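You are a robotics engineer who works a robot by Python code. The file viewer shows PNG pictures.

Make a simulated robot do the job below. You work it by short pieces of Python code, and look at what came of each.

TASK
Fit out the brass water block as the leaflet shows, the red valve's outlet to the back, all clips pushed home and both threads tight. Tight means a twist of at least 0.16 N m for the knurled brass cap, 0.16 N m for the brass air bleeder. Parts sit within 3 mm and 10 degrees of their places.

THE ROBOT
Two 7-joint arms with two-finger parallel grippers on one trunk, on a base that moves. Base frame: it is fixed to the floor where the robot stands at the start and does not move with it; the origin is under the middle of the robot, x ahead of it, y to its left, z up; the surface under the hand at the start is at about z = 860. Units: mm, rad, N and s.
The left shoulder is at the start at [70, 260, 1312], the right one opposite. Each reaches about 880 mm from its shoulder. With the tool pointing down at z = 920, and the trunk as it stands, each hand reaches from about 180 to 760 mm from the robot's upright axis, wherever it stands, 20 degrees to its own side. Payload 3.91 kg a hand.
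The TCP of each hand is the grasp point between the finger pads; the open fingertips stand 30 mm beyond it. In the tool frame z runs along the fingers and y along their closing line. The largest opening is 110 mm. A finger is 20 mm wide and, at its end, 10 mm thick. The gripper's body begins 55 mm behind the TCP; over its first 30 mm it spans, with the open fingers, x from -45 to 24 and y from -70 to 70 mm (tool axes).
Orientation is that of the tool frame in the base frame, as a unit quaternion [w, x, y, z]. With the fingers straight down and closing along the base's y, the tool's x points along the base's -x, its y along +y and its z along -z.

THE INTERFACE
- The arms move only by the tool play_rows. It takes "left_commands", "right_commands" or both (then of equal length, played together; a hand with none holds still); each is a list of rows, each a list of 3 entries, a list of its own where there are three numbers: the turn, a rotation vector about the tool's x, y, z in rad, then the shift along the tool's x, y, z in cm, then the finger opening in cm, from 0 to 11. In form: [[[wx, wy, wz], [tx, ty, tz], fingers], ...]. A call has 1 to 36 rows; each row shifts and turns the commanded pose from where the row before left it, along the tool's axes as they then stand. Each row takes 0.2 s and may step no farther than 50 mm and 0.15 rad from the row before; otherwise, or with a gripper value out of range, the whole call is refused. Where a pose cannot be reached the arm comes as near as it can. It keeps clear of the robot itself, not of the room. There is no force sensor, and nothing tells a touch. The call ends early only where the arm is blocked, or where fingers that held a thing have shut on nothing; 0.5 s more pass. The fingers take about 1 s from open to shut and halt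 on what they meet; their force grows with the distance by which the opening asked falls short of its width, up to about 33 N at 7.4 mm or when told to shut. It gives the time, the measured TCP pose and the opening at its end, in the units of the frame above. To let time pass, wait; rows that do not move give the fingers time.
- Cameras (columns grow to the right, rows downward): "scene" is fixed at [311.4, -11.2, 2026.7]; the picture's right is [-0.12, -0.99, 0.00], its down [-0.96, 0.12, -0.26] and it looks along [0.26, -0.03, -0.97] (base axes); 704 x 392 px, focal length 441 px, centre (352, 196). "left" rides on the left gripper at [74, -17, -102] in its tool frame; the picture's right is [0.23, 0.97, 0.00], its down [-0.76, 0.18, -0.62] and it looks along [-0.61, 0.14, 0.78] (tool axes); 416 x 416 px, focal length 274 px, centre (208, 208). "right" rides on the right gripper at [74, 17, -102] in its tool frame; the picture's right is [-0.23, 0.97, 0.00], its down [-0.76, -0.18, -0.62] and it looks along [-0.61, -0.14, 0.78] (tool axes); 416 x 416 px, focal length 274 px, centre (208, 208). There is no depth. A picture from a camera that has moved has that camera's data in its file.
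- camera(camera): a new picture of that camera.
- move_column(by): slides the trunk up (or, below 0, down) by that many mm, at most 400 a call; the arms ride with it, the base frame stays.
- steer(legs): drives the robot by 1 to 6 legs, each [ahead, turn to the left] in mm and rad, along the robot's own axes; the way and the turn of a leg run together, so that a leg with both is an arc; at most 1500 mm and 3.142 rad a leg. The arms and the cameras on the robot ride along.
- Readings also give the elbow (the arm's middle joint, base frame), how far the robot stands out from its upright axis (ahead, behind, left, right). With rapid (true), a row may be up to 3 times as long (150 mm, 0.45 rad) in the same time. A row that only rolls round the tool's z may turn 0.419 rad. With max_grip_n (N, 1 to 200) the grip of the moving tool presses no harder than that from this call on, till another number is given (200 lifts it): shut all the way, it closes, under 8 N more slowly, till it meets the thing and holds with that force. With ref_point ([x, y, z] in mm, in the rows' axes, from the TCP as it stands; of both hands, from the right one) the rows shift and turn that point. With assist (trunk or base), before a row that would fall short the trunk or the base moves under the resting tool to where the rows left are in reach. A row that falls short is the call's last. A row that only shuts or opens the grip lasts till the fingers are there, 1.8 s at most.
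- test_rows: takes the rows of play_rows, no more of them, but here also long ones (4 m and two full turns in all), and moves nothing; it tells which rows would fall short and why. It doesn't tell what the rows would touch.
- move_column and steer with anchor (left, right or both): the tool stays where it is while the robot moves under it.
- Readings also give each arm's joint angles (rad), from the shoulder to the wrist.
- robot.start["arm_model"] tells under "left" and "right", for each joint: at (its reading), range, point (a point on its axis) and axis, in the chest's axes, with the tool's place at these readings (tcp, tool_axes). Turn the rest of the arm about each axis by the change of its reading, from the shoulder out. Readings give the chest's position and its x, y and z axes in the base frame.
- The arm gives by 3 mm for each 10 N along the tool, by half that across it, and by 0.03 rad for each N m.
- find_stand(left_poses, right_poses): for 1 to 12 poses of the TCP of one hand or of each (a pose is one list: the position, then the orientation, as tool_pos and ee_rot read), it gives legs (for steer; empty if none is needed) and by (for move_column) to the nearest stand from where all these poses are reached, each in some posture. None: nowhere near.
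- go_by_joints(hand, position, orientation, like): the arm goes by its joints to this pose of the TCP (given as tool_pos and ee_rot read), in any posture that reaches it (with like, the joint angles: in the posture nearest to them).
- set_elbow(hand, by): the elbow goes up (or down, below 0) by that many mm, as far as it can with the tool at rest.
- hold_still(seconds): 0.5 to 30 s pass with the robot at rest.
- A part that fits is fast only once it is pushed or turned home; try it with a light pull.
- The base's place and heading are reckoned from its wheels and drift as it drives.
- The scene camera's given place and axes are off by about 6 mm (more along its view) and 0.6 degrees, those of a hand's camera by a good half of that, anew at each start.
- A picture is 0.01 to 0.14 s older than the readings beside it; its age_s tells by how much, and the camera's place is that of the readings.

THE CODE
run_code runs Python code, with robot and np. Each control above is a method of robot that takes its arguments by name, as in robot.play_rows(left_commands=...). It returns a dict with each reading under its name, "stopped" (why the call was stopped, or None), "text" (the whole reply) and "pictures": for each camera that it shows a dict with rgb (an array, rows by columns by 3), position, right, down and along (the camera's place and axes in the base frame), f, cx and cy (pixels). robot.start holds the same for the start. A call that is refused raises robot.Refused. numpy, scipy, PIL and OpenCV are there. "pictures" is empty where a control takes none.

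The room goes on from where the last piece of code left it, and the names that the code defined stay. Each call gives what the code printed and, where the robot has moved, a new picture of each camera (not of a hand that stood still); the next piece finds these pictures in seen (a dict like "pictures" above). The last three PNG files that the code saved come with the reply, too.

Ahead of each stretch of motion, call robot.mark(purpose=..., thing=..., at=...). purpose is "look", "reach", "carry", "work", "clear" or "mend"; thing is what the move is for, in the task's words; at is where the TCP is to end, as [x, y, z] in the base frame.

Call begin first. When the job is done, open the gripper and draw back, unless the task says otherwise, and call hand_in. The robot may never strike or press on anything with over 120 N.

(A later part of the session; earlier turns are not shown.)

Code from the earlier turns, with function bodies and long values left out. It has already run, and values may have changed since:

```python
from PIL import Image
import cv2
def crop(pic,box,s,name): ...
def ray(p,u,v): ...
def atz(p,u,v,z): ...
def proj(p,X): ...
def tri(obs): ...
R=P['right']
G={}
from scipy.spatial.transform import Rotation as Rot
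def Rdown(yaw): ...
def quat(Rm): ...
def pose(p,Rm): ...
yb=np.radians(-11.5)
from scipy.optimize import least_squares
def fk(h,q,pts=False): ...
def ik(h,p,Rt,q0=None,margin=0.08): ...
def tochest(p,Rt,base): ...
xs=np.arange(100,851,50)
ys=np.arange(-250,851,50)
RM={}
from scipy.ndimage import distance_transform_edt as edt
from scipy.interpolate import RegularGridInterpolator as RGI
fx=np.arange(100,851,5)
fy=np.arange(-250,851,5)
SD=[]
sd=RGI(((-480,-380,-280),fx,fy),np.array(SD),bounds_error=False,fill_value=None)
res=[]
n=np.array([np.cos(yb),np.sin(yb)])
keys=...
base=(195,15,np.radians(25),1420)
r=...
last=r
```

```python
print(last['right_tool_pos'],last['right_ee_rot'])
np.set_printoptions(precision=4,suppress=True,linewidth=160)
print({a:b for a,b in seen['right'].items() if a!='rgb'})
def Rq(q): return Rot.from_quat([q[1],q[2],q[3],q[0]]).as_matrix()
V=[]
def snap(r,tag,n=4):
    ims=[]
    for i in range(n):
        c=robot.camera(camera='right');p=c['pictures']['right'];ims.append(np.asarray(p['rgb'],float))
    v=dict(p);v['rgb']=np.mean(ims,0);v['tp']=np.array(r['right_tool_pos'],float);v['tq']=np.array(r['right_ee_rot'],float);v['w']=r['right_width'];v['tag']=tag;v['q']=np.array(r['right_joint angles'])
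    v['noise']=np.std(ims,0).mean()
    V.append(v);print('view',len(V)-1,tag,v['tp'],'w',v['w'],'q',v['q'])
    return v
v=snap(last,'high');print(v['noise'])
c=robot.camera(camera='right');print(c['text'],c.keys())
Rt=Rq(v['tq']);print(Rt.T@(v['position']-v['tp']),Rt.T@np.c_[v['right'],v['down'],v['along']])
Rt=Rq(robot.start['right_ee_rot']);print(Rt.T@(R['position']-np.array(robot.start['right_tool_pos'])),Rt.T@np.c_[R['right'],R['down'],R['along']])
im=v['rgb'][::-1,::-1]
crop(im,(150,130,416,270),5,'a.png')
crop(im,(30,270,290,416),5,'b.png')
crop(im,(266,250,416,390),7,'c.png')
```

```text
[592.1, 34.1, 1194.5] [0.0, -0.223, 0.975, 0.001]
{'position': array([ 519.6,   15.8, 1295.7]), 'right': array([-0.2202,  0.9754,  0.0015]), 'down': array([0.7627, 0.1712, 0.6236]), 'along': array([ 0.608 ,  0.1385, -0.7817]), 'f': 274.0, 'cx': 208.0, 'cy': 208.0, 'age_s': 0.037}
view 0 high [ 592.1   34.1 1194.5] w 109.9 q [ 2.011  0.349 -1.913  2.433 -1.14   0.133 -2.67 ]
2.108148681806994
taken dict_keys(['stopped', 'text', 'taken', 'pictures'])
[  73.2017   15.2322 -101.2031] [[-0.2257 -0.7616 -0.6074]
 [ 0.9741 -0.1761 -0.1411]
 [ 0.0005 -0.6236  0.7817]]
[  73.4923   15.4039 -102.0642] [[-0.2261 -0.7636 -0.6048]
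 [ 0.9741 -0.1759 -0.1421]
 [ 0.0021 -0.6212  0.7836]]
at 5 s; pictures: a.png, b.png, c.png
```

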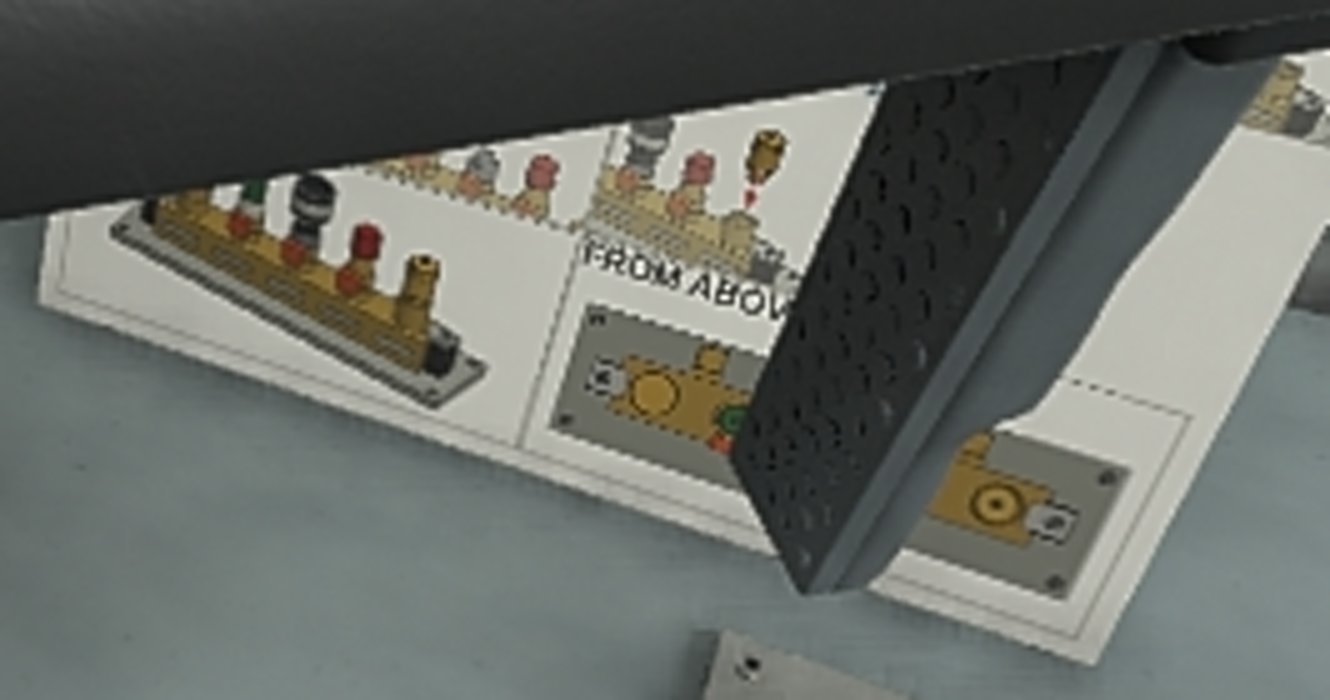

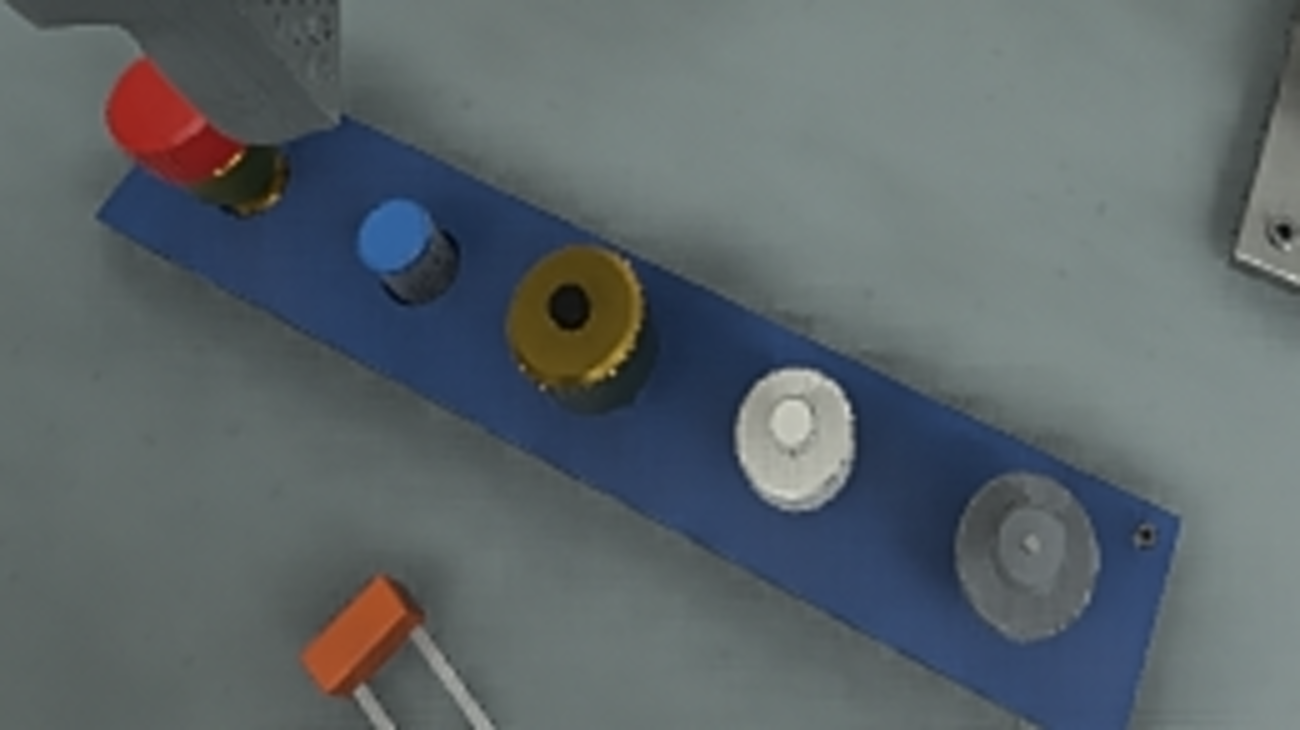

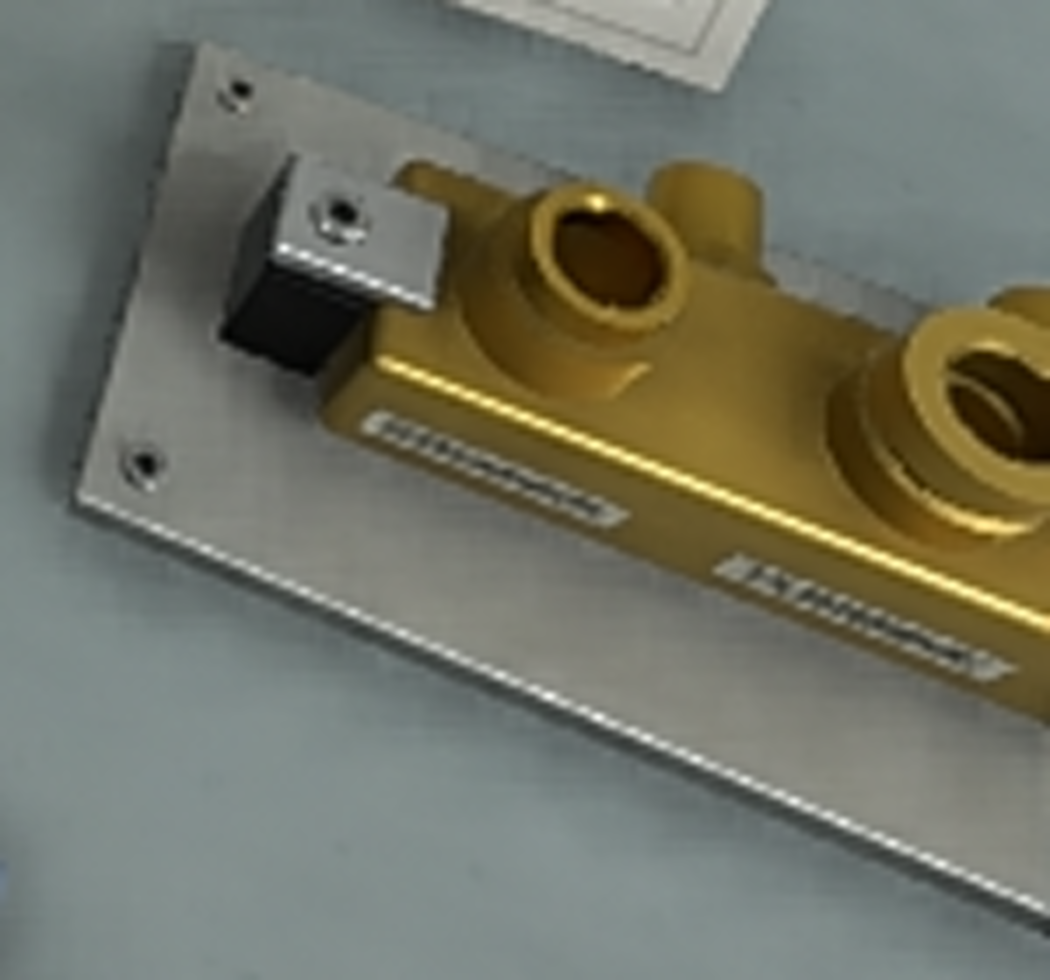

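```python
from scipy.spatial.transform import Slerp
np.set_printoptions(precision=2,suppress=True,linewidth=160)
C0=np.array([74.,17,-102])
al=np.array([-0.607,-0.141,0.782]);al/=np.linalg.norm(al);ri=np.array([-0.2262,0.9741,0]);ri-=al*(ri@al);ri/=np.linalg.norm(ri)
RC0=np.c_[ri,np.cross(al,ri),al]
st={'p':np.array(last['right_tool_pos'],float),'R':Rq(last['right_ee_rot']),'w':11.0}
def yawof(Rm): return np.arctan2(-Rm[1,0],-Rm[0,0])
def mkrows(wps,w=None,v=35,wv=0.14,blend=30,ramp=2.0):
    # wps: list of (pos, R); smooth path from the commanded pose
    ps=[st['p']]+[np.array(p,float) for p,_ in wps];Rs=[st['R']]+[r for _,r in wps]
    seg=[max(np.linalg.norm(ps[i+1]-ps[i])/v,Rot.from_matrix(Rs[i].T@Rs[i+1]).magnitude()/wv,1e-3) for i in range(len(wps))]
    s=np.r_[0,np.cumsum(seg)];T=s[-1]
    sl=Slerp(s,Rot.from_matrix(np.array(Rs)));ps=np.array(ps)
    def lin(t): return np.array([np.interp(t,s,ps[:,k]) for k in range(3)])
    def pos(t):
        for i in range(1,len(s)-1):
            a=min(0.5,blend/max(np.linalg.norm(ps[i]-ps[i-1]),1e-6))*seg[i-1];b=min(0.5,blend/max(np.linalg.norm(ps[i+1]-ps[i]),1e-6))*seg[i]
            if s[i]-a<t<s[i]+b:
                u=(t-s[i]+a)/(a+b);return (1-u)**2*lin(s[i]-a)+2*u*(1-u)*ps[i]+u*u*lin(s[i]+b)
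        return lin(t)
    n=max(1,int(np.ceil(T)))
    while True:
        k=np.arange(n);sp=np.minimum(1,np.minimum(k+1,n-k)/(ramp+1))
        if sp.sum()>=T-1e-9:break
        n+=1
    ts=np.minimum(np.cumsum(sp)/sp.sum()*T,T)
    rows=[];p=st['p'].copy();Rm=st['R'].copy();w=st['w'] if w is None else w
    for t in ts:
        pn=pos(t);Rn=sl(t).as_matrix()
        rows.append([[float(x) for x in Rot.from_matrix(Rm.T@Rn).as_rotvec()],[float(x) for x in Rm.T@(pn-p)/10],float(w)])
        p,Rm=pn,Rn
    return rows
def play(rows,quiet=False,**kw):
    global last
    for i in range(0,len(rows),36):
        ch=rows[i:i+36]
        r=robot.play_rows(right_commands=ch,**kw);last=r
        for wv,t,w in ch:
            st['p']=st['p']+st['R']@np.array(t)*10;st['R']=st['R']@Rot.from_rotvec(wv).as_matrix();st['w']=w
        if r['stopped']:
            print('STOPPED',r['text']);break
    e=np.array(r['right_tool_pos'])-st['p'];er=Rot.from_matrix(Rq(r['right_ee_rot'])@st['R'].T).as_rotvec()
    if not quiet: print('t',r['time'],'rows',len(rows),'cmd',st['p'],'yaw %.1f'%np.degrees(yawof(st['R'])),'err',e,'mrad',er*1000,'w',r['right_width'],'q7',r['right_joint angles'][6],'chest z',r['chest position'][2])
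    return r
def go(wps,w=None,v=35,wv=0.14,blend=30,test=True,**kw):
    rows=mkrows(wps,w,v,wv,blend)
    if test:
        t=robot.test_rows(right_commands=rows[:36]);print('test:',t['text'][:400])
        if 'short' in t['text'] and 'no row' not in t['text'].lower() and 'none' not in t['text'].lower(): raise Exception('would fall short')
    return play(rows,**kw)
rows=mkrows([([590,130,1075],Rdown(np.radians(-25)))],w=4.0)
t=robot.test_rows(right_commands=rows);print(t)
```

```text
{'stopped': None, 'text': 'every row is in reach', 'every row is in reach': '', 'pictures': {}}
at 5 s; pictures: scene
```

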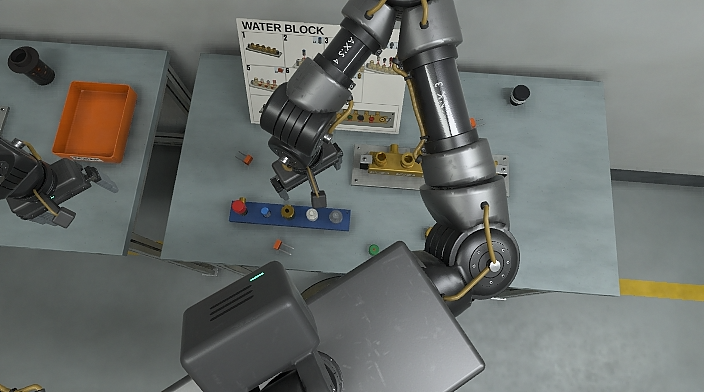

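```python
def go(wps,w=None,v=35,wv=0.14,blend=30,test=True,**kw):
    rows=mkrows(wps,w,v,wv,blend)
    if test:
        t=robot.test_rows(right_commands=rows[:36])
        if 'every row is in reach' not in t['text']: raise Exception(t['text'])
    return play(rows,**kw)
def show(v,box=(0,0,416,260),s=3,name='a.png'): crop(v,box,s,name)
robot.mark(purpose="reach",thing="blue strainer",at=[597,181,935])
r=go([([594,135,1075],Rdown(np.radians(-25)))],w=4.5)
v=snap(r,'rack1');show(v)
print(st['R'].T@(v['position']-st['p']),Rot.from_matrix(np.c_[v['right'],v['down'],v['along']]@RC0.T@st['R'].T).as_rotvec()*1000)
```

```text
t 7.6 rows 9 cmd [ 594.  135. 1075.] yaw -25.0 err [-0.5 -0.5  0.4] mrad [-1.95  0.43  3.11] w 45.2 q7 -1.948 chest z 1408.5
view 1 rack1 [ 593.5  134.5 1075.4] w 45.2 q [ 1.7   0.09 -2.01  2.01 -1.13 -0.06 -1.95]
[  73.18   16.63 -102.8 ] [-1.39  0.01  4.11]
at 8 s; pictures: scene, right, a.png
```

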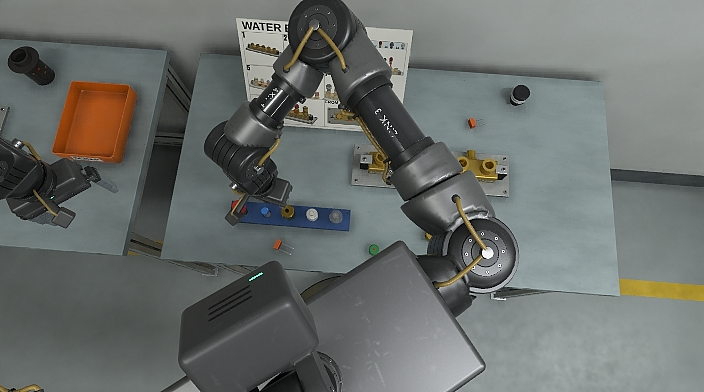

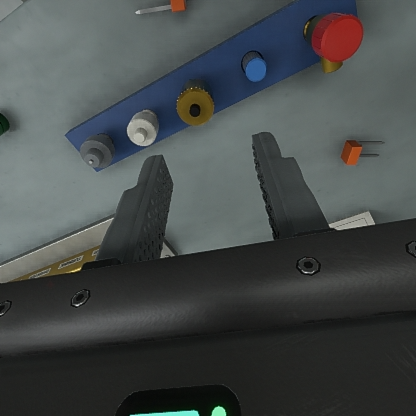

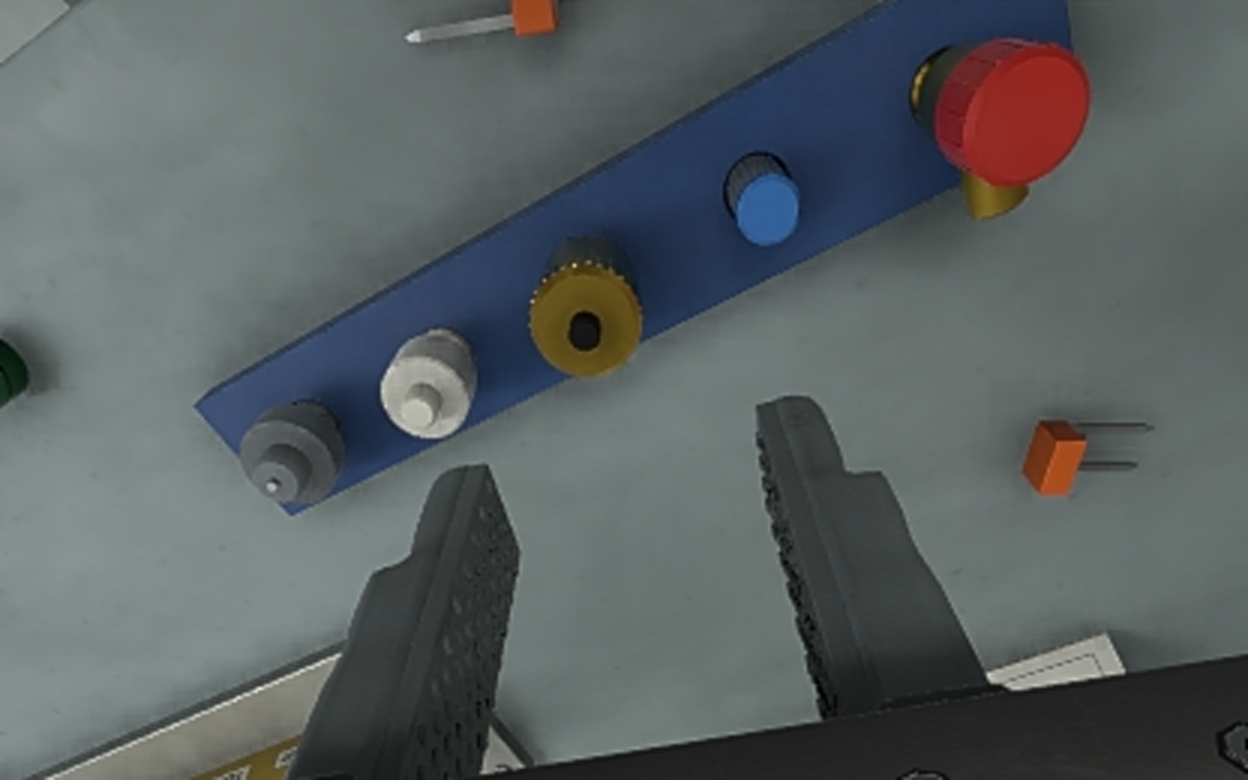

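```python
def f0(x,y,box,s): # from the flipped crops to continuous pixel coords
    return 416-(box[0]+x/s),416-(box[1]+y/s)
b=(30,270)
for name,a,c in [('blue',(394,236),(767,209)),('bleedtop',(568,305),(585,335)),('white',(790,420),(419,412)),('grey',(1031,543),(272,486)),('rackBR',(1180,518),(291,516))]:
    print(name,tri([(V[0],*f0(*a,b,5)),(V[1],c[0]/3,c[1]/3)]))
print('red',tri([(V[0],*f0(152,103,b,5)),(V[1],1027/3,114/3)]))
```

```text
blue (array([607.28, 179.83, 897.22]), [array([-0.1,  0.6]), array([-0.5, -0.7])])
bleedtop (array([595.39, 117.38, 925.76]), [array([-0.2,  1. ]), array([-0.9, -1. ])])
white (array([583.12,  55.85, 919.64]), [array([-0.1,  0.8]), array([-0.6, -0.6])])
grey (array([570.6 ,  -6.24, 919.05]), [array([-0.1,  0.8]), array([-0.6, -0.6])])
rackBR (array([591.66, -47.12, 870.28]), [array([-0. ,  0.8]), array([-0.5, -0.5])])
red (array([616.78, 242.02, 938.85]), [array([-0.2,  1.2]), array([-1.4, -1.6])])
at 8 s; pictures: none, as the robot has not moved
```

```python
robot.mark(purpose="reach",thing="blue strainer",at=[606,180,920])
r=go([([606,179,975],Rdown(np.radians(-80)))],w=3.6)
v=snap(r,'rack2');show(v)
print(st['R'].T@(v['position']-st['p']),Rot.from_matrix(np.c_[v['right'],v['down'],v['along']]@RC0.T@st['R'].T).as_rotvec()*1000)
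```

```text
t 9.7 rows 9 cmd [606. 179. 975.] yaw -80.0 err [-0.4  1.3  0.6] mrad [-3.07  2.57  3.97] w 36.4 q7 -1.248 chest z 1408.5
view 2 rack2 [605.6 180.3 975.6] w 36.4 q [ 1.43  0.01 -2.02  1.63 -1.13 -0.16 -1.25]
[  73.68   16.95 -101.  ] [-2.68  2.3   4.07]
at 10 s; pictures: scene, right, a.png
```

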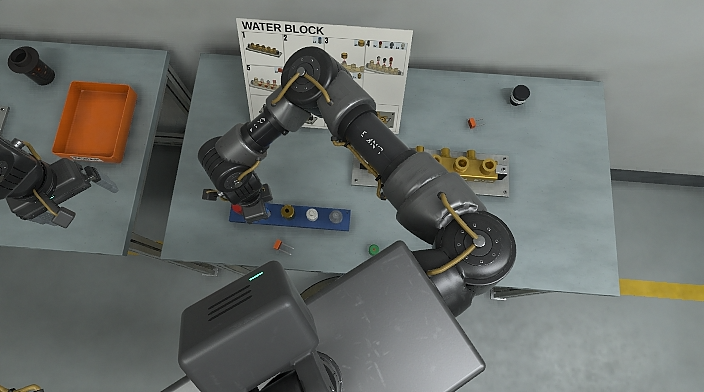

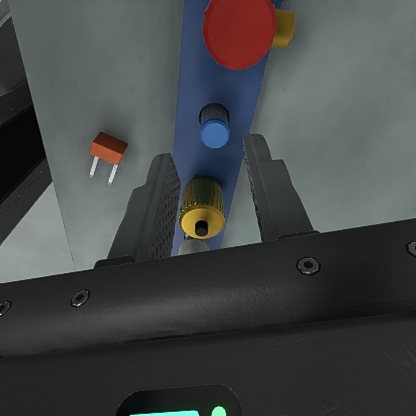

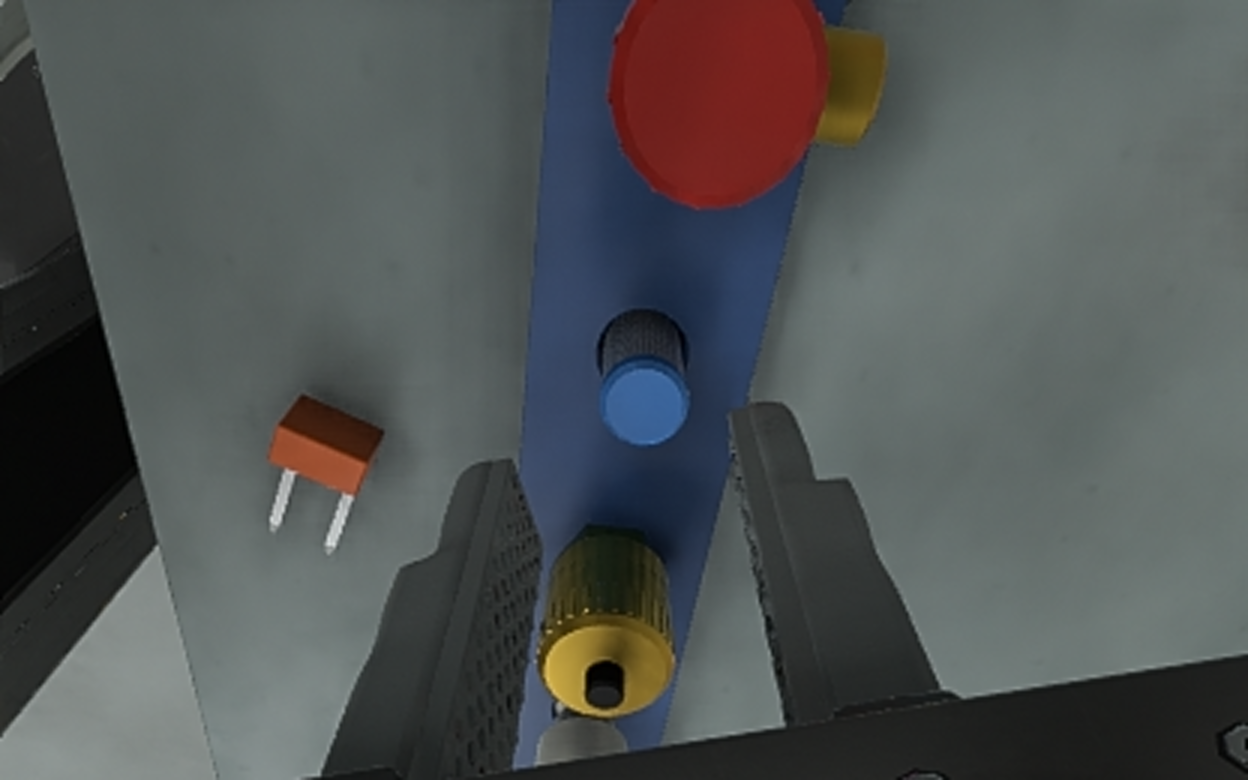

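```python
from scipy.ndimage import map_coordinates, gaussian_filter1d
CAL={'dt':np.zeros(3),'dr':np.zeros(3),'k':0.0,'f':274.0}
def toolpose(v):
    if 'T0' not in v:
        Rc=Rot.from_matrix(np.c_[v['right'],v['down'],v['along']]@RC0.T)
        Rm=Rot.concatenate([Rc,Rot.from_matrix(Rq(v['tq']))]).mean(weights=[3,1]).as_matrix()
        p=0.5*(v['tp']+v['position']-Rc.as_matrix()@CN)
        v['T0']=(p,Rm);v['d']=np.zeros(6)
    return v['T0']
CN=np.array([73.7,16.5,-102])
for v in V:
    Rc=Rot.from_matrix(np.c_[v['right'],v['down'],v['along']]@RC0.T).as_matrix();print(Rc.T@(v['position']-v['tp']))
def rv(x): return cv2.Rodrigues(np.asarray(x,float))[0]
def tpose(v,d=None):
    p,Rm=toolpose(v);d=v['d'] if d is None else d
    return p+d[:3],rv(d[3:]*1e-3)@Rm
def cam(v=None,cal=None,d=None):
    cal=cal or CAL
    c=C0+cal['dt'];Rc=rv(cal['dr']*1e-3)@RC0
    if v is None: return c,Rc,cal
    p,Rm=tpose(v,d);return p+Rm@c,Rm@Rc,cal
def pj(cm,X):
    c,Rc,cal=cm;d=(np.asarray(X,float)-c)@Rc;n=d[...,:2]/d[...,2:]
    return 208+cal['f']*n*(1+cal['k']*(n**2).sum(-1,keepdims=True))
def bp(cm,uv,z):
    c,Rc,cal=cm;m=(np.asarray(uv,float)-208)/cal['f'];n=m.copy()
    for _ in range(4): n=m/(1+cal['k']*(n**2).sum(-1,keepdims=True))
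    d=np.concatenate([n,np.ones(n.shape[:-1]+(1,))],-1)@Rc.T
    return c+d*((z-c[2])/d[...,2:])
def circ(c,r,a=None):
    a=np.linspace(0,2*np.pi,73) if a is None else a
    return np.c_[c[0]+r*np.cos(a),c[1]+r*np.sin(a),np.full(len(a),c[2])]
def edge_along(v,P,N,hw=2.0):
    s=np.arange(-hw-1,hw+1.01,0.1);out=[];stg=[]
    for p,n in zip(P,N):
        Q=p+s[:,None]*n
        if Q.min()<1 or Q.max()>415: continue
        I=np.stack([map_coordinates(v['rgb'][...,k],[Q[:,1]-.5,Q[:,0]-.5],order=1) for k in range(3)],-1)
        g=np.linalg.norm(gaussian_filter1d(I,5,axis=0,order=1),axis=1)*10
        i=10+np.argmax(g[10:-10])
        if i in(10,len(s)-11): continue
        out.append(Q[i]);stg.append(g[i])
    return np.array(out),np.array(stg)
def cedges(v,c,r,arcs=((0,360),),hw=2.0,tool=False,it=2,ming=4):
    # arcs in picture angles (0 = right, 90 = down)
    cm=cam(None if tool else v);c=np.array(c,float)
    for k in range(it):
        a=np.linspace(0,2*np.pi,72,endpoint=False)
        P=pj(cm,circ(c,r,a));T=pj(cm,circ(c,r,a+0.01))-P;N=np.c_[T[:,1],-T[:,0]];N/=np.linalg.norm(N,axis=1)[:,None]
        d=P-pj(cm,c);ang=np.degrees(np.arctan2(d[:,1],d[:,0]))
        m=np.zeros(len(a),bool)
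        for a0,a1 in arcs: m|=((ang-a0)%360)<=(a1-a0)
        E,g=edge_along(v,P[m],N[m],hw if k==0 else 1.0);E=E[g>ming]
        X=bp(cm,E,c[2]);r0=r
        s=least_squares(lambda x:np.r_[np.hypot(X[:,0]-x[0],X[:,1]-x[1])-x[2],0.3*(x[2]-r0)],[c[0],c[1],r],loss='cauchy',f_scale=0.2)
        c[:2]=s.x[:2];r=s.x[2]
    res=s.fun[:-1];keep=np.abs(res)<max(0.25,2.5*np.median(np.abs(res))*1.48)
    return E[keep],c,r,res[keep].std()
def tile(v,box,s,lines=(),dots=(),grid=0,gam=1.0):
    x0,y0,x1,y1=[int(round(b)) for b in box]
    im=np.pad(np.clip(v['rgb'],0,255),((300,300),(300,300),(0,0)))[y0+300:y1+300,x0+300:x1+300]
    im=(255*(im/255.)**gam).astype(np.uint8)
    im=np.ascontiguousarray(cv2.resize(im,None,fx=s,fy=s,interpolation=cv2.INTER_CUBIC))
    T=lambda P:np.round(((np.asarray(P)-[x0,y0])*s-0.5)*16).astype(np.int32)
    cols=[(0,255,0),(255,0,255),(0,255,255),(255,255,0),(255,255,255)]
    for i,l in enumerate(lines): cv2.polylines(im,[T(l)],False,cols[i%5],1,cv2.LINE_AA,4)
    for i,D in enumerate(dots):
        for p in T(np.asarray(D).reshape(-1,2)): cv2.circle(im,tuple(int(a) for a in p),24,cols[(i+1)%5],-1,cv2.LINE_AA,4)
    if grid:
        for x in range(-(-x0//grid)*grid,x1,grid):
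            cv2.line(im,((x-x0)*s,0),((x-x0)*s,8),(255,255,0),1);cv2.putText(im,str(x),((x-x0)*s+2,20),0,0.4,(255,255,0),1)
        for y in range(-(-y0//grid)*grid,y1,grid):
            cv2.line(im,(0,(y-y0)*s),(8,(y-y0)*s),(255,255,0),1);cv2.putText(im,str(y),(10,(y-y0)*s+4),0,0.4,(255,255,0),1)
    return im
def save(ims,name='a.png',cols=None):
    if not isinstance(ims,list): ims=[ims]
    cols=cols or len(ims);h=max(i.shape[0] for i in ims);w=max(i.shape[1] for i in ims)
    M=np.zeros((h*(-(-len(ims)//cols)),w*cols,3),np.uint8)
    for k,i in enumerate(ims): M[k//cols*h:k//cols*h+i.shape[0],k%cols*w:k%cols*w+i.shape[1]]=i
    Image.fromarray(M).save(name)
CIR={};COBS={};PT={};POBS={}
def addc(name,vi,uv=None,z=None,r=None,arcs=((0,360),),hw=2.0,tool=False,half=None,s=None,**kw):
    v=V[vi];cm=cam(None if tool else v)
    if name in CIR: c=CIR[name][:3].copy();z=c[2] if z is None else z;r=CIR[name][3] if r is None else r
    if uv is not None: c=bp(cm,uv,z)
    E,c,r,sd_=cedges(v,c,r,arcs,hw,tool,**kw)
    COBS[(name,vi)]=E;CIR.setdefault(name,np.r_[c,r])
    print(name,vi,c,'r %.2f sd %.2f n %d'%(r,sd_,len(E)))
    L_=pj(cm,circ(c,r));m=np.round(L_.mean(0));half=half or (20 if np.ptp(L_,axis=0).max()<34 else 40 if np.ptp(L_,axis=0).max()<74 else 80)
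    return tile(v,(m[0]-half,m[1]-half,m[0]+half,m[1]+half),160//half,[L_],[E],gam=0.8)
T=[addc('blue',0,f0(394,236,b,5),899,9,((-50,150),)),addc('blue',1,(767/3,209/3),arcs=((-20,170),)),addc('blue',2,(644/3,404/3),arcs=((5,175),)),
addc('red',1,(1025/3,114/3),938,15.5,((-70,100),)),addc('red',2,(719/3,84/3),arcs=((-20,200),),hw=4),
addc('bleed',0,f0(577,315,b,5),917,17,((-30,160),)),addc('bleed',1,(586/3,322/3),arcs=((10,170),)),addc('bleed',2,(607/3,668/3),arcs=((10,170),)),
addc('whitetop',0,f0(790,420,b,5),919,5.5,((-30,160),),hw=1.2),addc('whitetop',1,(419/3,412/3),arcs=((200,380),),hw=1.5),
addc('white',0,f0(793,433,b,5),905,15,((-30,160),)),addc('white',1,(425/3,396/3),arcs=((20,190),))]
save(T,cols=4)
save([tile(V[0],(85,155,135,205),8,grid=10,gam=.7),tile(V[0],(305,110,355,160),8,grid=10,gam=.7),tile(V[1],(140,145,190,195),8,grid=10,gam=.7),tile(V[1],(235,120,285,170),8,grid=10,gam=.7),tile(V[2],(145,145,195,195),8,grid=10,gam=.7),tile(V[2],(230,125,280,175),8,grid=10,gam=.7)],'b.png',3)
for w in (109.9,45.2,36.4): print(w,pj(cam(),[[10,-w/2,30],[-10,-w/2,30],[10,w/2,30],[-10,w/2,30]]).ravel())
```

```text
[  73.15   15.22 -101.24]
[  72.81   17.46 -102.46]
[  72.03   17.14 -100.61]
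blue 0 [605.36 180.14 899.  ] r 9.68 sd 0.18 n 40
blue 1 [608.25 179.87 899.  ] r 9.29 sd 0.13 n 34
blue 2 [610.57 176.63 899.  ] r 9.40 sd 0.13 n 32
red 1 [618.93 242.17 938.  ] r 15.27 sd 0.11 n 33
red 2 [622.36 241.25 938.  ] r 15.45 sd 0.11 n 42
bleed 0 [593.16 117.76 917.  ] r 17.39 sd 0.15 n 35
bleed 1 [594.95 118.27 917.  ] r 17.75 sd 0.11 n 24
bleed 2 [597.84 112.25 917.  ] r 16.58 sd 0.16 n 29
whitetop 0 [581.04  56.16 919.  ] r 4.95 sd 0.16 n 38
whitetop 1 [583.31  55.44 919.  ] r 4.85 sd 0.10 n 31
white 0 [581.32  56.25 905.  ] r 15.04 sd 0.18 n 37
white 1 [583.74  54.37 905.  ] r 15.03 sd 0.11 n 33
109.9 [107.92 170.6  122.85 198.76 311.1  127.4  311.02 162.01]
45.2 [163.3  158.82 174.45 188.68 246.66 141.1  251.68 173.6 ]
36.4 [171.1  157.16 181.7  187.27 238.22 142.89 243.89 175.12]
at 10 s; pictures: a.png, b.png
```

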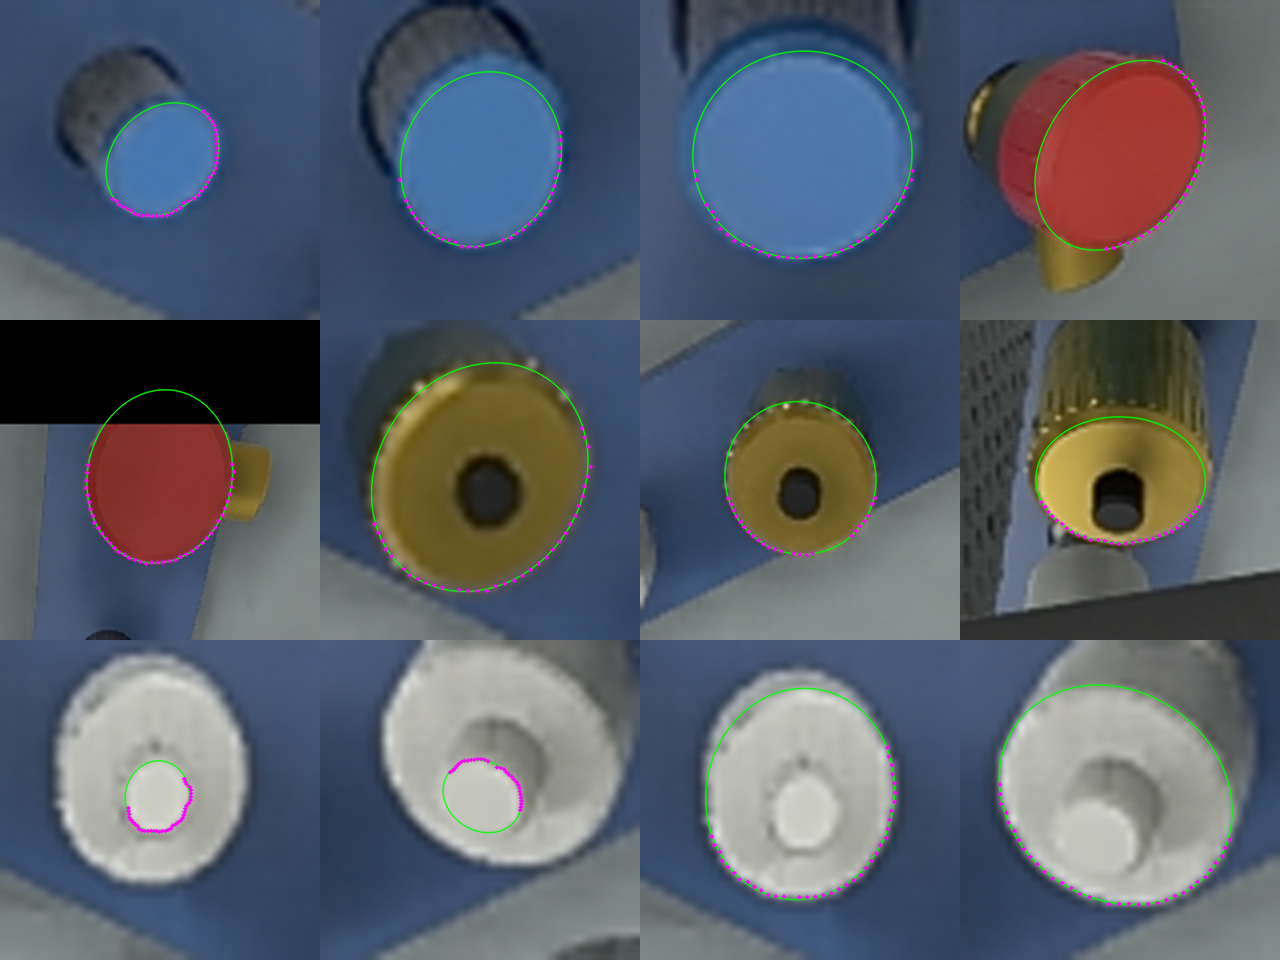

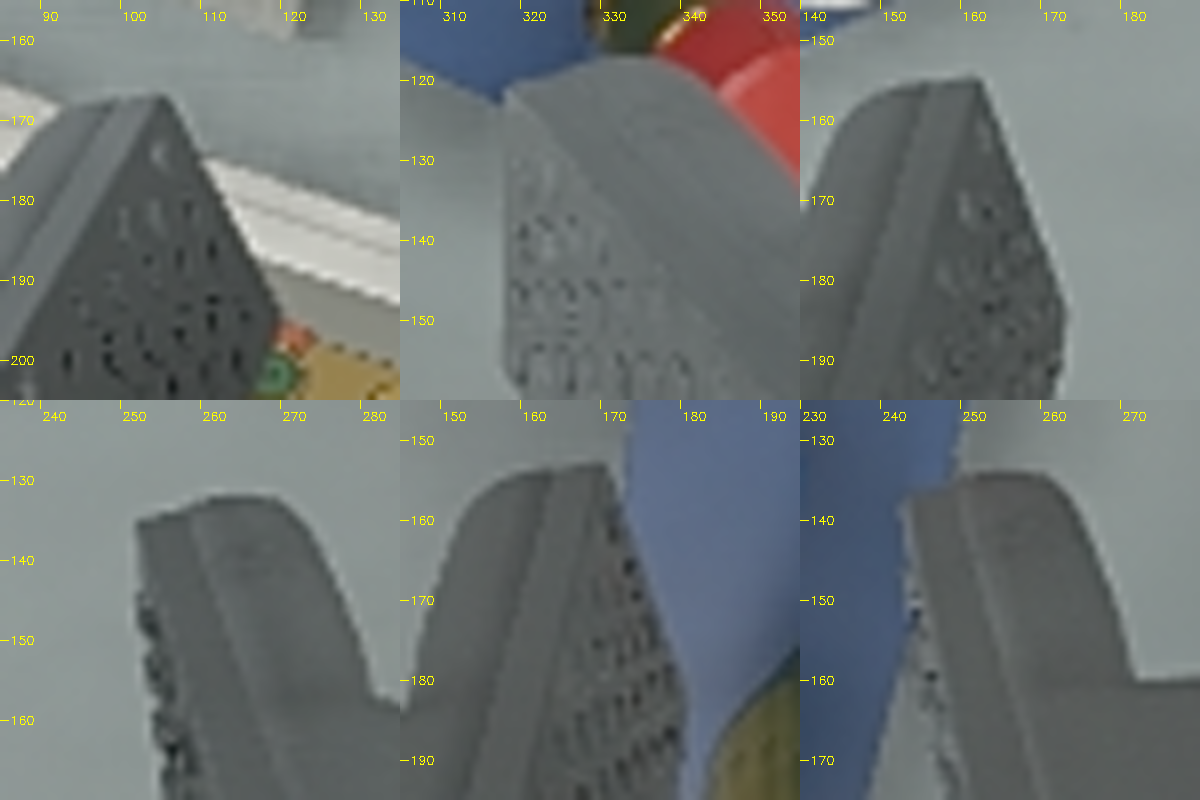

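```python
FOBS=[(109.9,1,-1,105.6,166.9),(109.9,-1,-1,120,194),(109.9,1,1,318,121.3),(109.9,-1,1,318,156.3),(45.2,1,-1,162.5,154.6),(45.2,-1,-1,173.4,183.8),(45.2,1,1,251.8,135.3),(36.4,1,-1,170.8,152.9),(36.4,-1,-1,180.9,182.5),(36.4,1,1,242.9,136.9)]
FP=np.array([10,0.7,30.])
for k in [k for k in COBS if k[0] in('bleed','whitetop')]: COBS.pop(k)
CIR.pop('bleed');CIR.pop('whitetop')
def addp(name,vi,uv,z=880,sig=0.4):
    POBS[(name,vi)]=(np.array(uv,float),sig);PT.setdefault(name,bp(cam(V[vi]),uv,z))
addp('bleedtop',0,f0(568,303,b,5),926);addp('bleedtop',1,(585/3,334.5/3));addp('bleedtop',2,(603.5/3,693/3))
addp('whitetop',0,f0(790,420,b,5),919);addp('whitetop',1,(419/3,412/3))
addp('greytop',0,f0(1031,543,b,5),919);addp('greytop',1,(272/3,486/3))
addp('rackBR',0,f0(1180,518,b,5),872);addp('rackBR',1,(291/3,516/3))
# clip LF top corners
addp('cA',0,f0(301,656,b,5),876,.6);addp('cA',2,(276/3,428/3),sig=.6)
addp('cB',0,f0(383,574,b,5),876,.6);addp('cB',2,(366/3,461/3),sig=.6)
addp('cC',0,f0(330,695,b,5),876,.6);addp('cC',2,(269/3,461/3),sig=.6)
addp('cD',0,f0(412,613,b,5),876,.6);addp('cD',2,(357/3,494/3),sig=.6)
EXTRA=[]
def BA(fitf=False,fitk=False,verbose=True,sp=0.5,sr=1.2):
    cn=[n for n in CIR if any(k[0]==n for k in COBS)];pn=[n for n in PT if any(k[0]==n for k in POBS)]
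    vs=sorted({k[1] for k in COBS}|{k[1] for k in POBS})
    for i in vs: toolpose(V[i])
    x0=np.r_[CAL['dt'],CAL['dr'],CAL['k']*100,CAL['f']-274,FP,np.ravel([V[i]['d'] for i in vs]),np.ravel([CIR[n] for n in cn]),np.ravel([PT[n] for n in pn])]
    def un(x):
        cal={'dt':x[:3],'dr':x[3:6],'k':x[6]/100,'f':274+x[7]};fp=x[8:11];o=11
        D=dict(zip(vs,x[o:o+6*len(vs)].reshape(-1,6)));o+=6*len(vs)
        Cc=dict(zip(cn,x[o:o+4*len(cn)].reshape(-1,4)));o+=4*len(cn)
        return cal,fp,D,Cc,dict(zip(pn,x[o:].reshape(-1,3)))
    def f(x,rep=False):
        cal,fp,D,Cc,Pp=un(x);cms={i:cam(V[i],cal,D[i]) for i in vs};o={}
        o['prior']=np.r_[x[:3]/3.5,x[3:6]/6,x[6]/(5 if fitk else .01),x[7]/(4 if fitf else .01),(fp-[10,0.5,30])/[.5,1,1.0]]
        o['views']=np.ravel([D[i]/np.r_[[sp]*3,[sr]*3] for i in vs])
        F=np.array(FOBS);o['fing']=((pj(cam(None,cal),np.c_[F[:,1]*fp[0],F[:,2]*(F[:,0]/2+fp[1]),np.full(len(F),fp[2])])-F[:,3:])/0.4).ravel()
        for (n,i),E in COBS.items():
            c=Cc[n];X=bp(cms[i],E,c[2]);mm=np.linalg.norm(c[:3]-cms[i][0])/274
            o[(n,i)]=(np.hypot(X[:,0]-c[0],X[:,1]-c[1])-c[3])/mm/0.25*np.sqrt(min(1,8/len(E)))
        for (n,i),(uv,sg) in POBS.items(): o[('p',n,i)]=(pj(cms[i],Pp[n])-uv)/sg
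        o['weak']=(x[11+6*len(vs):]-x0[11+6*len(vs):])/100
        for j,e in enumerate(EXTRA): o[('x',j)]=np.atleast_1d(e(Cc,Pp))
        return o if rep else np.concatenate(list(o.values()))
    s=least_squares(f,x0,loss='soft_l1',f_scale=2.0,max_nfev=25)
    cal,fp,D,Cc,Pp=un(s.x);sig=np.sqrt(np.diag(np.linalg.inv(s.jac.T@s.jac)));_,_,_,sC,sP=un(sig)
    CAL.update(cal);FP[:]=fp;CIR.update(Cc);PT.update(Pp)
    for i in vs: V[i]['d']=D[i]
    print('cost %.1f n %d'%(2*s.cost,len(s.fun)),'dt',cal['dt'],sig[:3],'dr',cal['dr'],sig[3:6],'k %.4f f %.2f'%(cal['k'],cal['f']),sig[6:8],'fp',fp)
    if verbose:
        for n in cn: print('  ',n,CIR[n],'+-',sC[n])
        for n in pn: print('  ',n,PT[n],'+-',sP[n])
        for i in vs: print('   view',i,D[i])
    print('   big:',{k:round(float(np.sqrt((r**2).mean())),1) for k,r in f(s.x,True).items() if np.sqrt((r**2).mean())>1.0})
BA(True,True,False);BA(False,True,False);BA()
```

```text
cost 36.5 n 370 dt [-2.85 -1.81  0.34] [0.78 0.41 1.54] dr [-0.24  1.4  -2.06] [2.58 3.68 2.08] k -0.0000 f 278.31 [0.54 2.36] fp [ 9.5   0.84 29.98]
   big: {}
cost 40.5 n 370 dt [-4.06 -1.91  2.39] [0.56 0.4  1.09] dr [ 1.13 -0.66 -1.62] [2.36 3.17 2.05] k -0.0002 f 274.00 [0.52 0.01] fp [ 9.47  0.8  29.92]
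   big: {}
cost 40.1 n 370 dt [-3.81 -1.85  2.32] [0.56 0.37 1.09] dr [ 1.43 -2.18 -1.55] [2.15 3.17 1.98] k -0.0000 f 274.00 [0.01 0.01] fp [ 9.49  0.82 29.82]
   blue [608.98 176.42 906.12   9.05] +- [0.44 0.47 1.61 0.13]
   red [620.27 237.41 940.94  14.88] +- [0.51 0.48 1.8  0.19]
   white [585.33  55.16 912.48  14.57] +- [0.55 0.62 1.52 0.2 ]
   bleedtop [596.86 116.2  932.01] +- [0.47 0.61 1.48]
   whitetop [585.43  55.73 924.11] +- [0.61 0.7  1.71]
   greytop [573.33  -5.31 922.97] +- [0.66 0.82 1.71]
   rackBR [594.14 -45.57 875.11] +- [0.8  1.08 2.13]
   cA [515.57 163.99 881.55] +- [0.79 0.66 1.79]
   cB [535.54 152.76 879.63] +- [0.76 0.72 1.88]
   cC [509.94 154.02 879.7 ] +- [0.8  0.68 1.78]
   cD [529.84 142.22 877.93] +- [0.75 0.72 1.84]
   view 0 [ 0.18 -0.1  -0.01 -0.23 -0.23 -0.41]
   view 1 [ 0.12  0.13  0.11  0.31 -0.08 -0.34]
   view 2 [-0.31 -0.03 -0.11 -0.07  0.02  0.59]
   big: {}
at 10 s; pictures: none, as the robot has not moved
```

```python
def off(v=None):
    v=v or V[-1]; return tpose(v)[0]-v['cmd']
V[2]['cmd']=st['p'].copy();print(off())
_snap=snap
def snap(r,tag,n=4):
    v=_snap(r,tag,n);v['cmd']=st['p'].copy();v['cmdR']=st['R'].copy();toolpose(v);print('   off',off(v),'tilt',Rot.from_matrix(tpose(v)[1]@st['R'].T).as_rotvec()*1000);return v
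tgt=np.r_[CIR['blue'][:2],926]
robot.mark(purpose="reach",thing="blue strainer",at=[float(x) for x in tgt])
rows=mkrows([(tgt-0.6*off(),st['R'])],v=20)
r=play(rows)
v=snap(r,'blue_pre')
save(tile(v,(130,90,300,250),6,[pj(cam(v),circ(CIR['blue'][:3],CIR['blue'][3])),pj(cam(),circ([0,0,20],9.05))]))
```

```text
[-0.25  0.5  -0.2 ]
t 11.0 rows 5 cmd [609.12 176.12 926.12] yaw -80.0 err [ 0.08 -2.22 -0.82] mrad [-1.78  4.1  -3.2 ] w 36.4 q7 -1.335 chest z 1408.5
view 3 blue_pre [609.2 173.9 925.3] w 36.4 q [ 1.34 -0.   -2.07  1.52 -1.06 -0.2  -1.33]
   off [ 0.57 -1.75 -1.15] tilt [-2.75  4.12 -3.12]
at 11 s; pictures: scene, right, a.png
```

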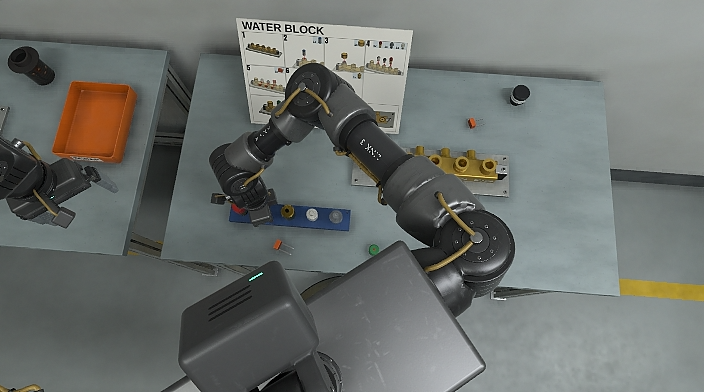

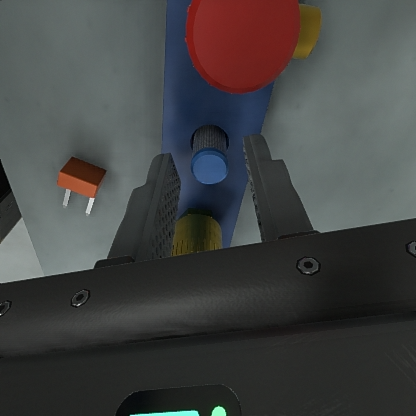

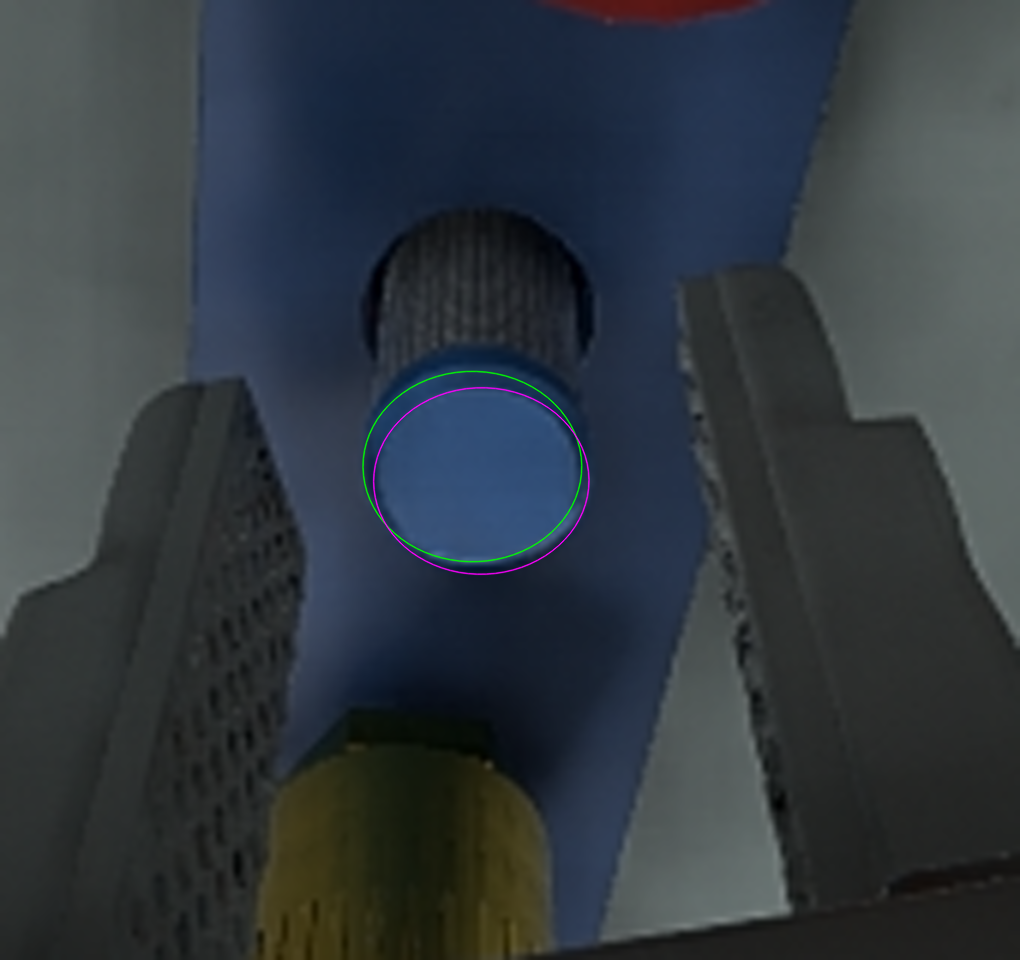

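```python
T=[addc('blue',3,(209.7,169.6),arcs=((5,175),)),addc('red',3,arcs=((-20,200),),hw=5)]
save([tile(V[3],(50,150,115,220),8,grid=10,gam=.7),tile(V[2],(80,120,145,190),8,grid=10,gam=.7)]+T,'b.png',2)
BA(True,False,False);BA()
def intool(v,X):
    p,Rm=tpose(v);return (np.asarray(X)-p)@Rm
print('in tool',intool(V[3],CIR['blue'][:3]))
Z=[[0.,0,0],[0.,0,0]]
if abs(intool(V[3],CIR['blue'][:3])[1])<1.2:
    r=play([Z+[0.0]],max_grip_n=20)
    v=snap(r,'blue_grip')
    save(tile(v,(130,90,300,250),6,[pj(cam(v),circ(CIR['blue'][:3],CIR['blue'][3]))],gam=.7))
```

```text
blue 3 [609.91 175.79 906.12] r 8.80 sd 0.16 n 33
red 3 [621.04 236.34 940.94] r 14.67 sd 0.06 n 41
cost 60.8 n 450 dt [-2.72 -1.86  0.59] [0.65 0.36 1.28] dr [-0.41 -0.54 -2.01] [2.29 2.96 2.  ] k 0.0000 f 277.82 [0.01 1.62] fp [ 9.51  0.86 29.95]
   big: {}
cost 66.5 n 450 dt [-3.6  -1.7   2.24] [0.54 0.35 1.09] dr [ 2.22 -3.15 -1.15] [2.02 2.84 1.96] k 0.0000 f 274.00 [0.01 0.01] fp [ 9.51  0.87 29.83]
   blue [609.34 176.11 905.75   8.99] +- [0.35 0.44 1.4  0.1 ]
   red [620.64 237.21 940.68  14.85] +- [0.42 0.45 1.53 0.17]
   white [585.52  54.71 912.3   14.58] +- [0.47 0.55 1.45 0.2 ]
   bleedtop [597.14 115.82 931.61] +- [0.41 0.57 1.35]
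   whitetop [585.61  55.3  923.92] +- [0.55 0.65 1.67]
   greytop [573.46  -5.77 922.92] +- [0.6  0.76 1.67]
   rackBR [594.29 -46.09 875.16] +- [0.75 0.99 2.06]
   cA [515.78 163.69 881.1 ] +- [0.69 0.65 1.66]
   cB [535.77 152.44 879.18] +- [0.66 0.7  1.74]
   cC [510.14 153.7  879.26] +- [0.69 0.67 1.65]
   cD [530.06 141.88 877.5 ] +- [0.66 0.7  1.69]
   view 0 [ 0.14 -0.34 -0.09 -0.69 -0.13 -0.5 ]
   view 1 [ 0.29 -0.04  0.03  0.22 -0.12 -0.57]
   view 2 [ 0.05 -0.28 -0.49  0.04 -0.17  0.6 ]
   view 3 [-0.52  0.81  0.59 -0.24 -0.11  0.25]
   big: {}
in tool [ 0.93  0.41 19.82]
t 12.5 rows 1 cmd [609.12 176.12 926.12] yaw -80.0 err [-0.12 -2.12 -1.02] mrad [-1.78  4.1  -3.2 ] w 17.9 q7 -1.335 chest z 1408.5
view 4 blue_grip [609.  174.  925.1] w 17.9 q [ 1.34 -0.01 -2.07  1.52 -1.06 -0.2  -1.33]
   off [ 0.39 -1.65 -1.36] tilt [-3.52  4.34 -3.39]
at 13 s; pictures: scene, right, b.png, a.png
```

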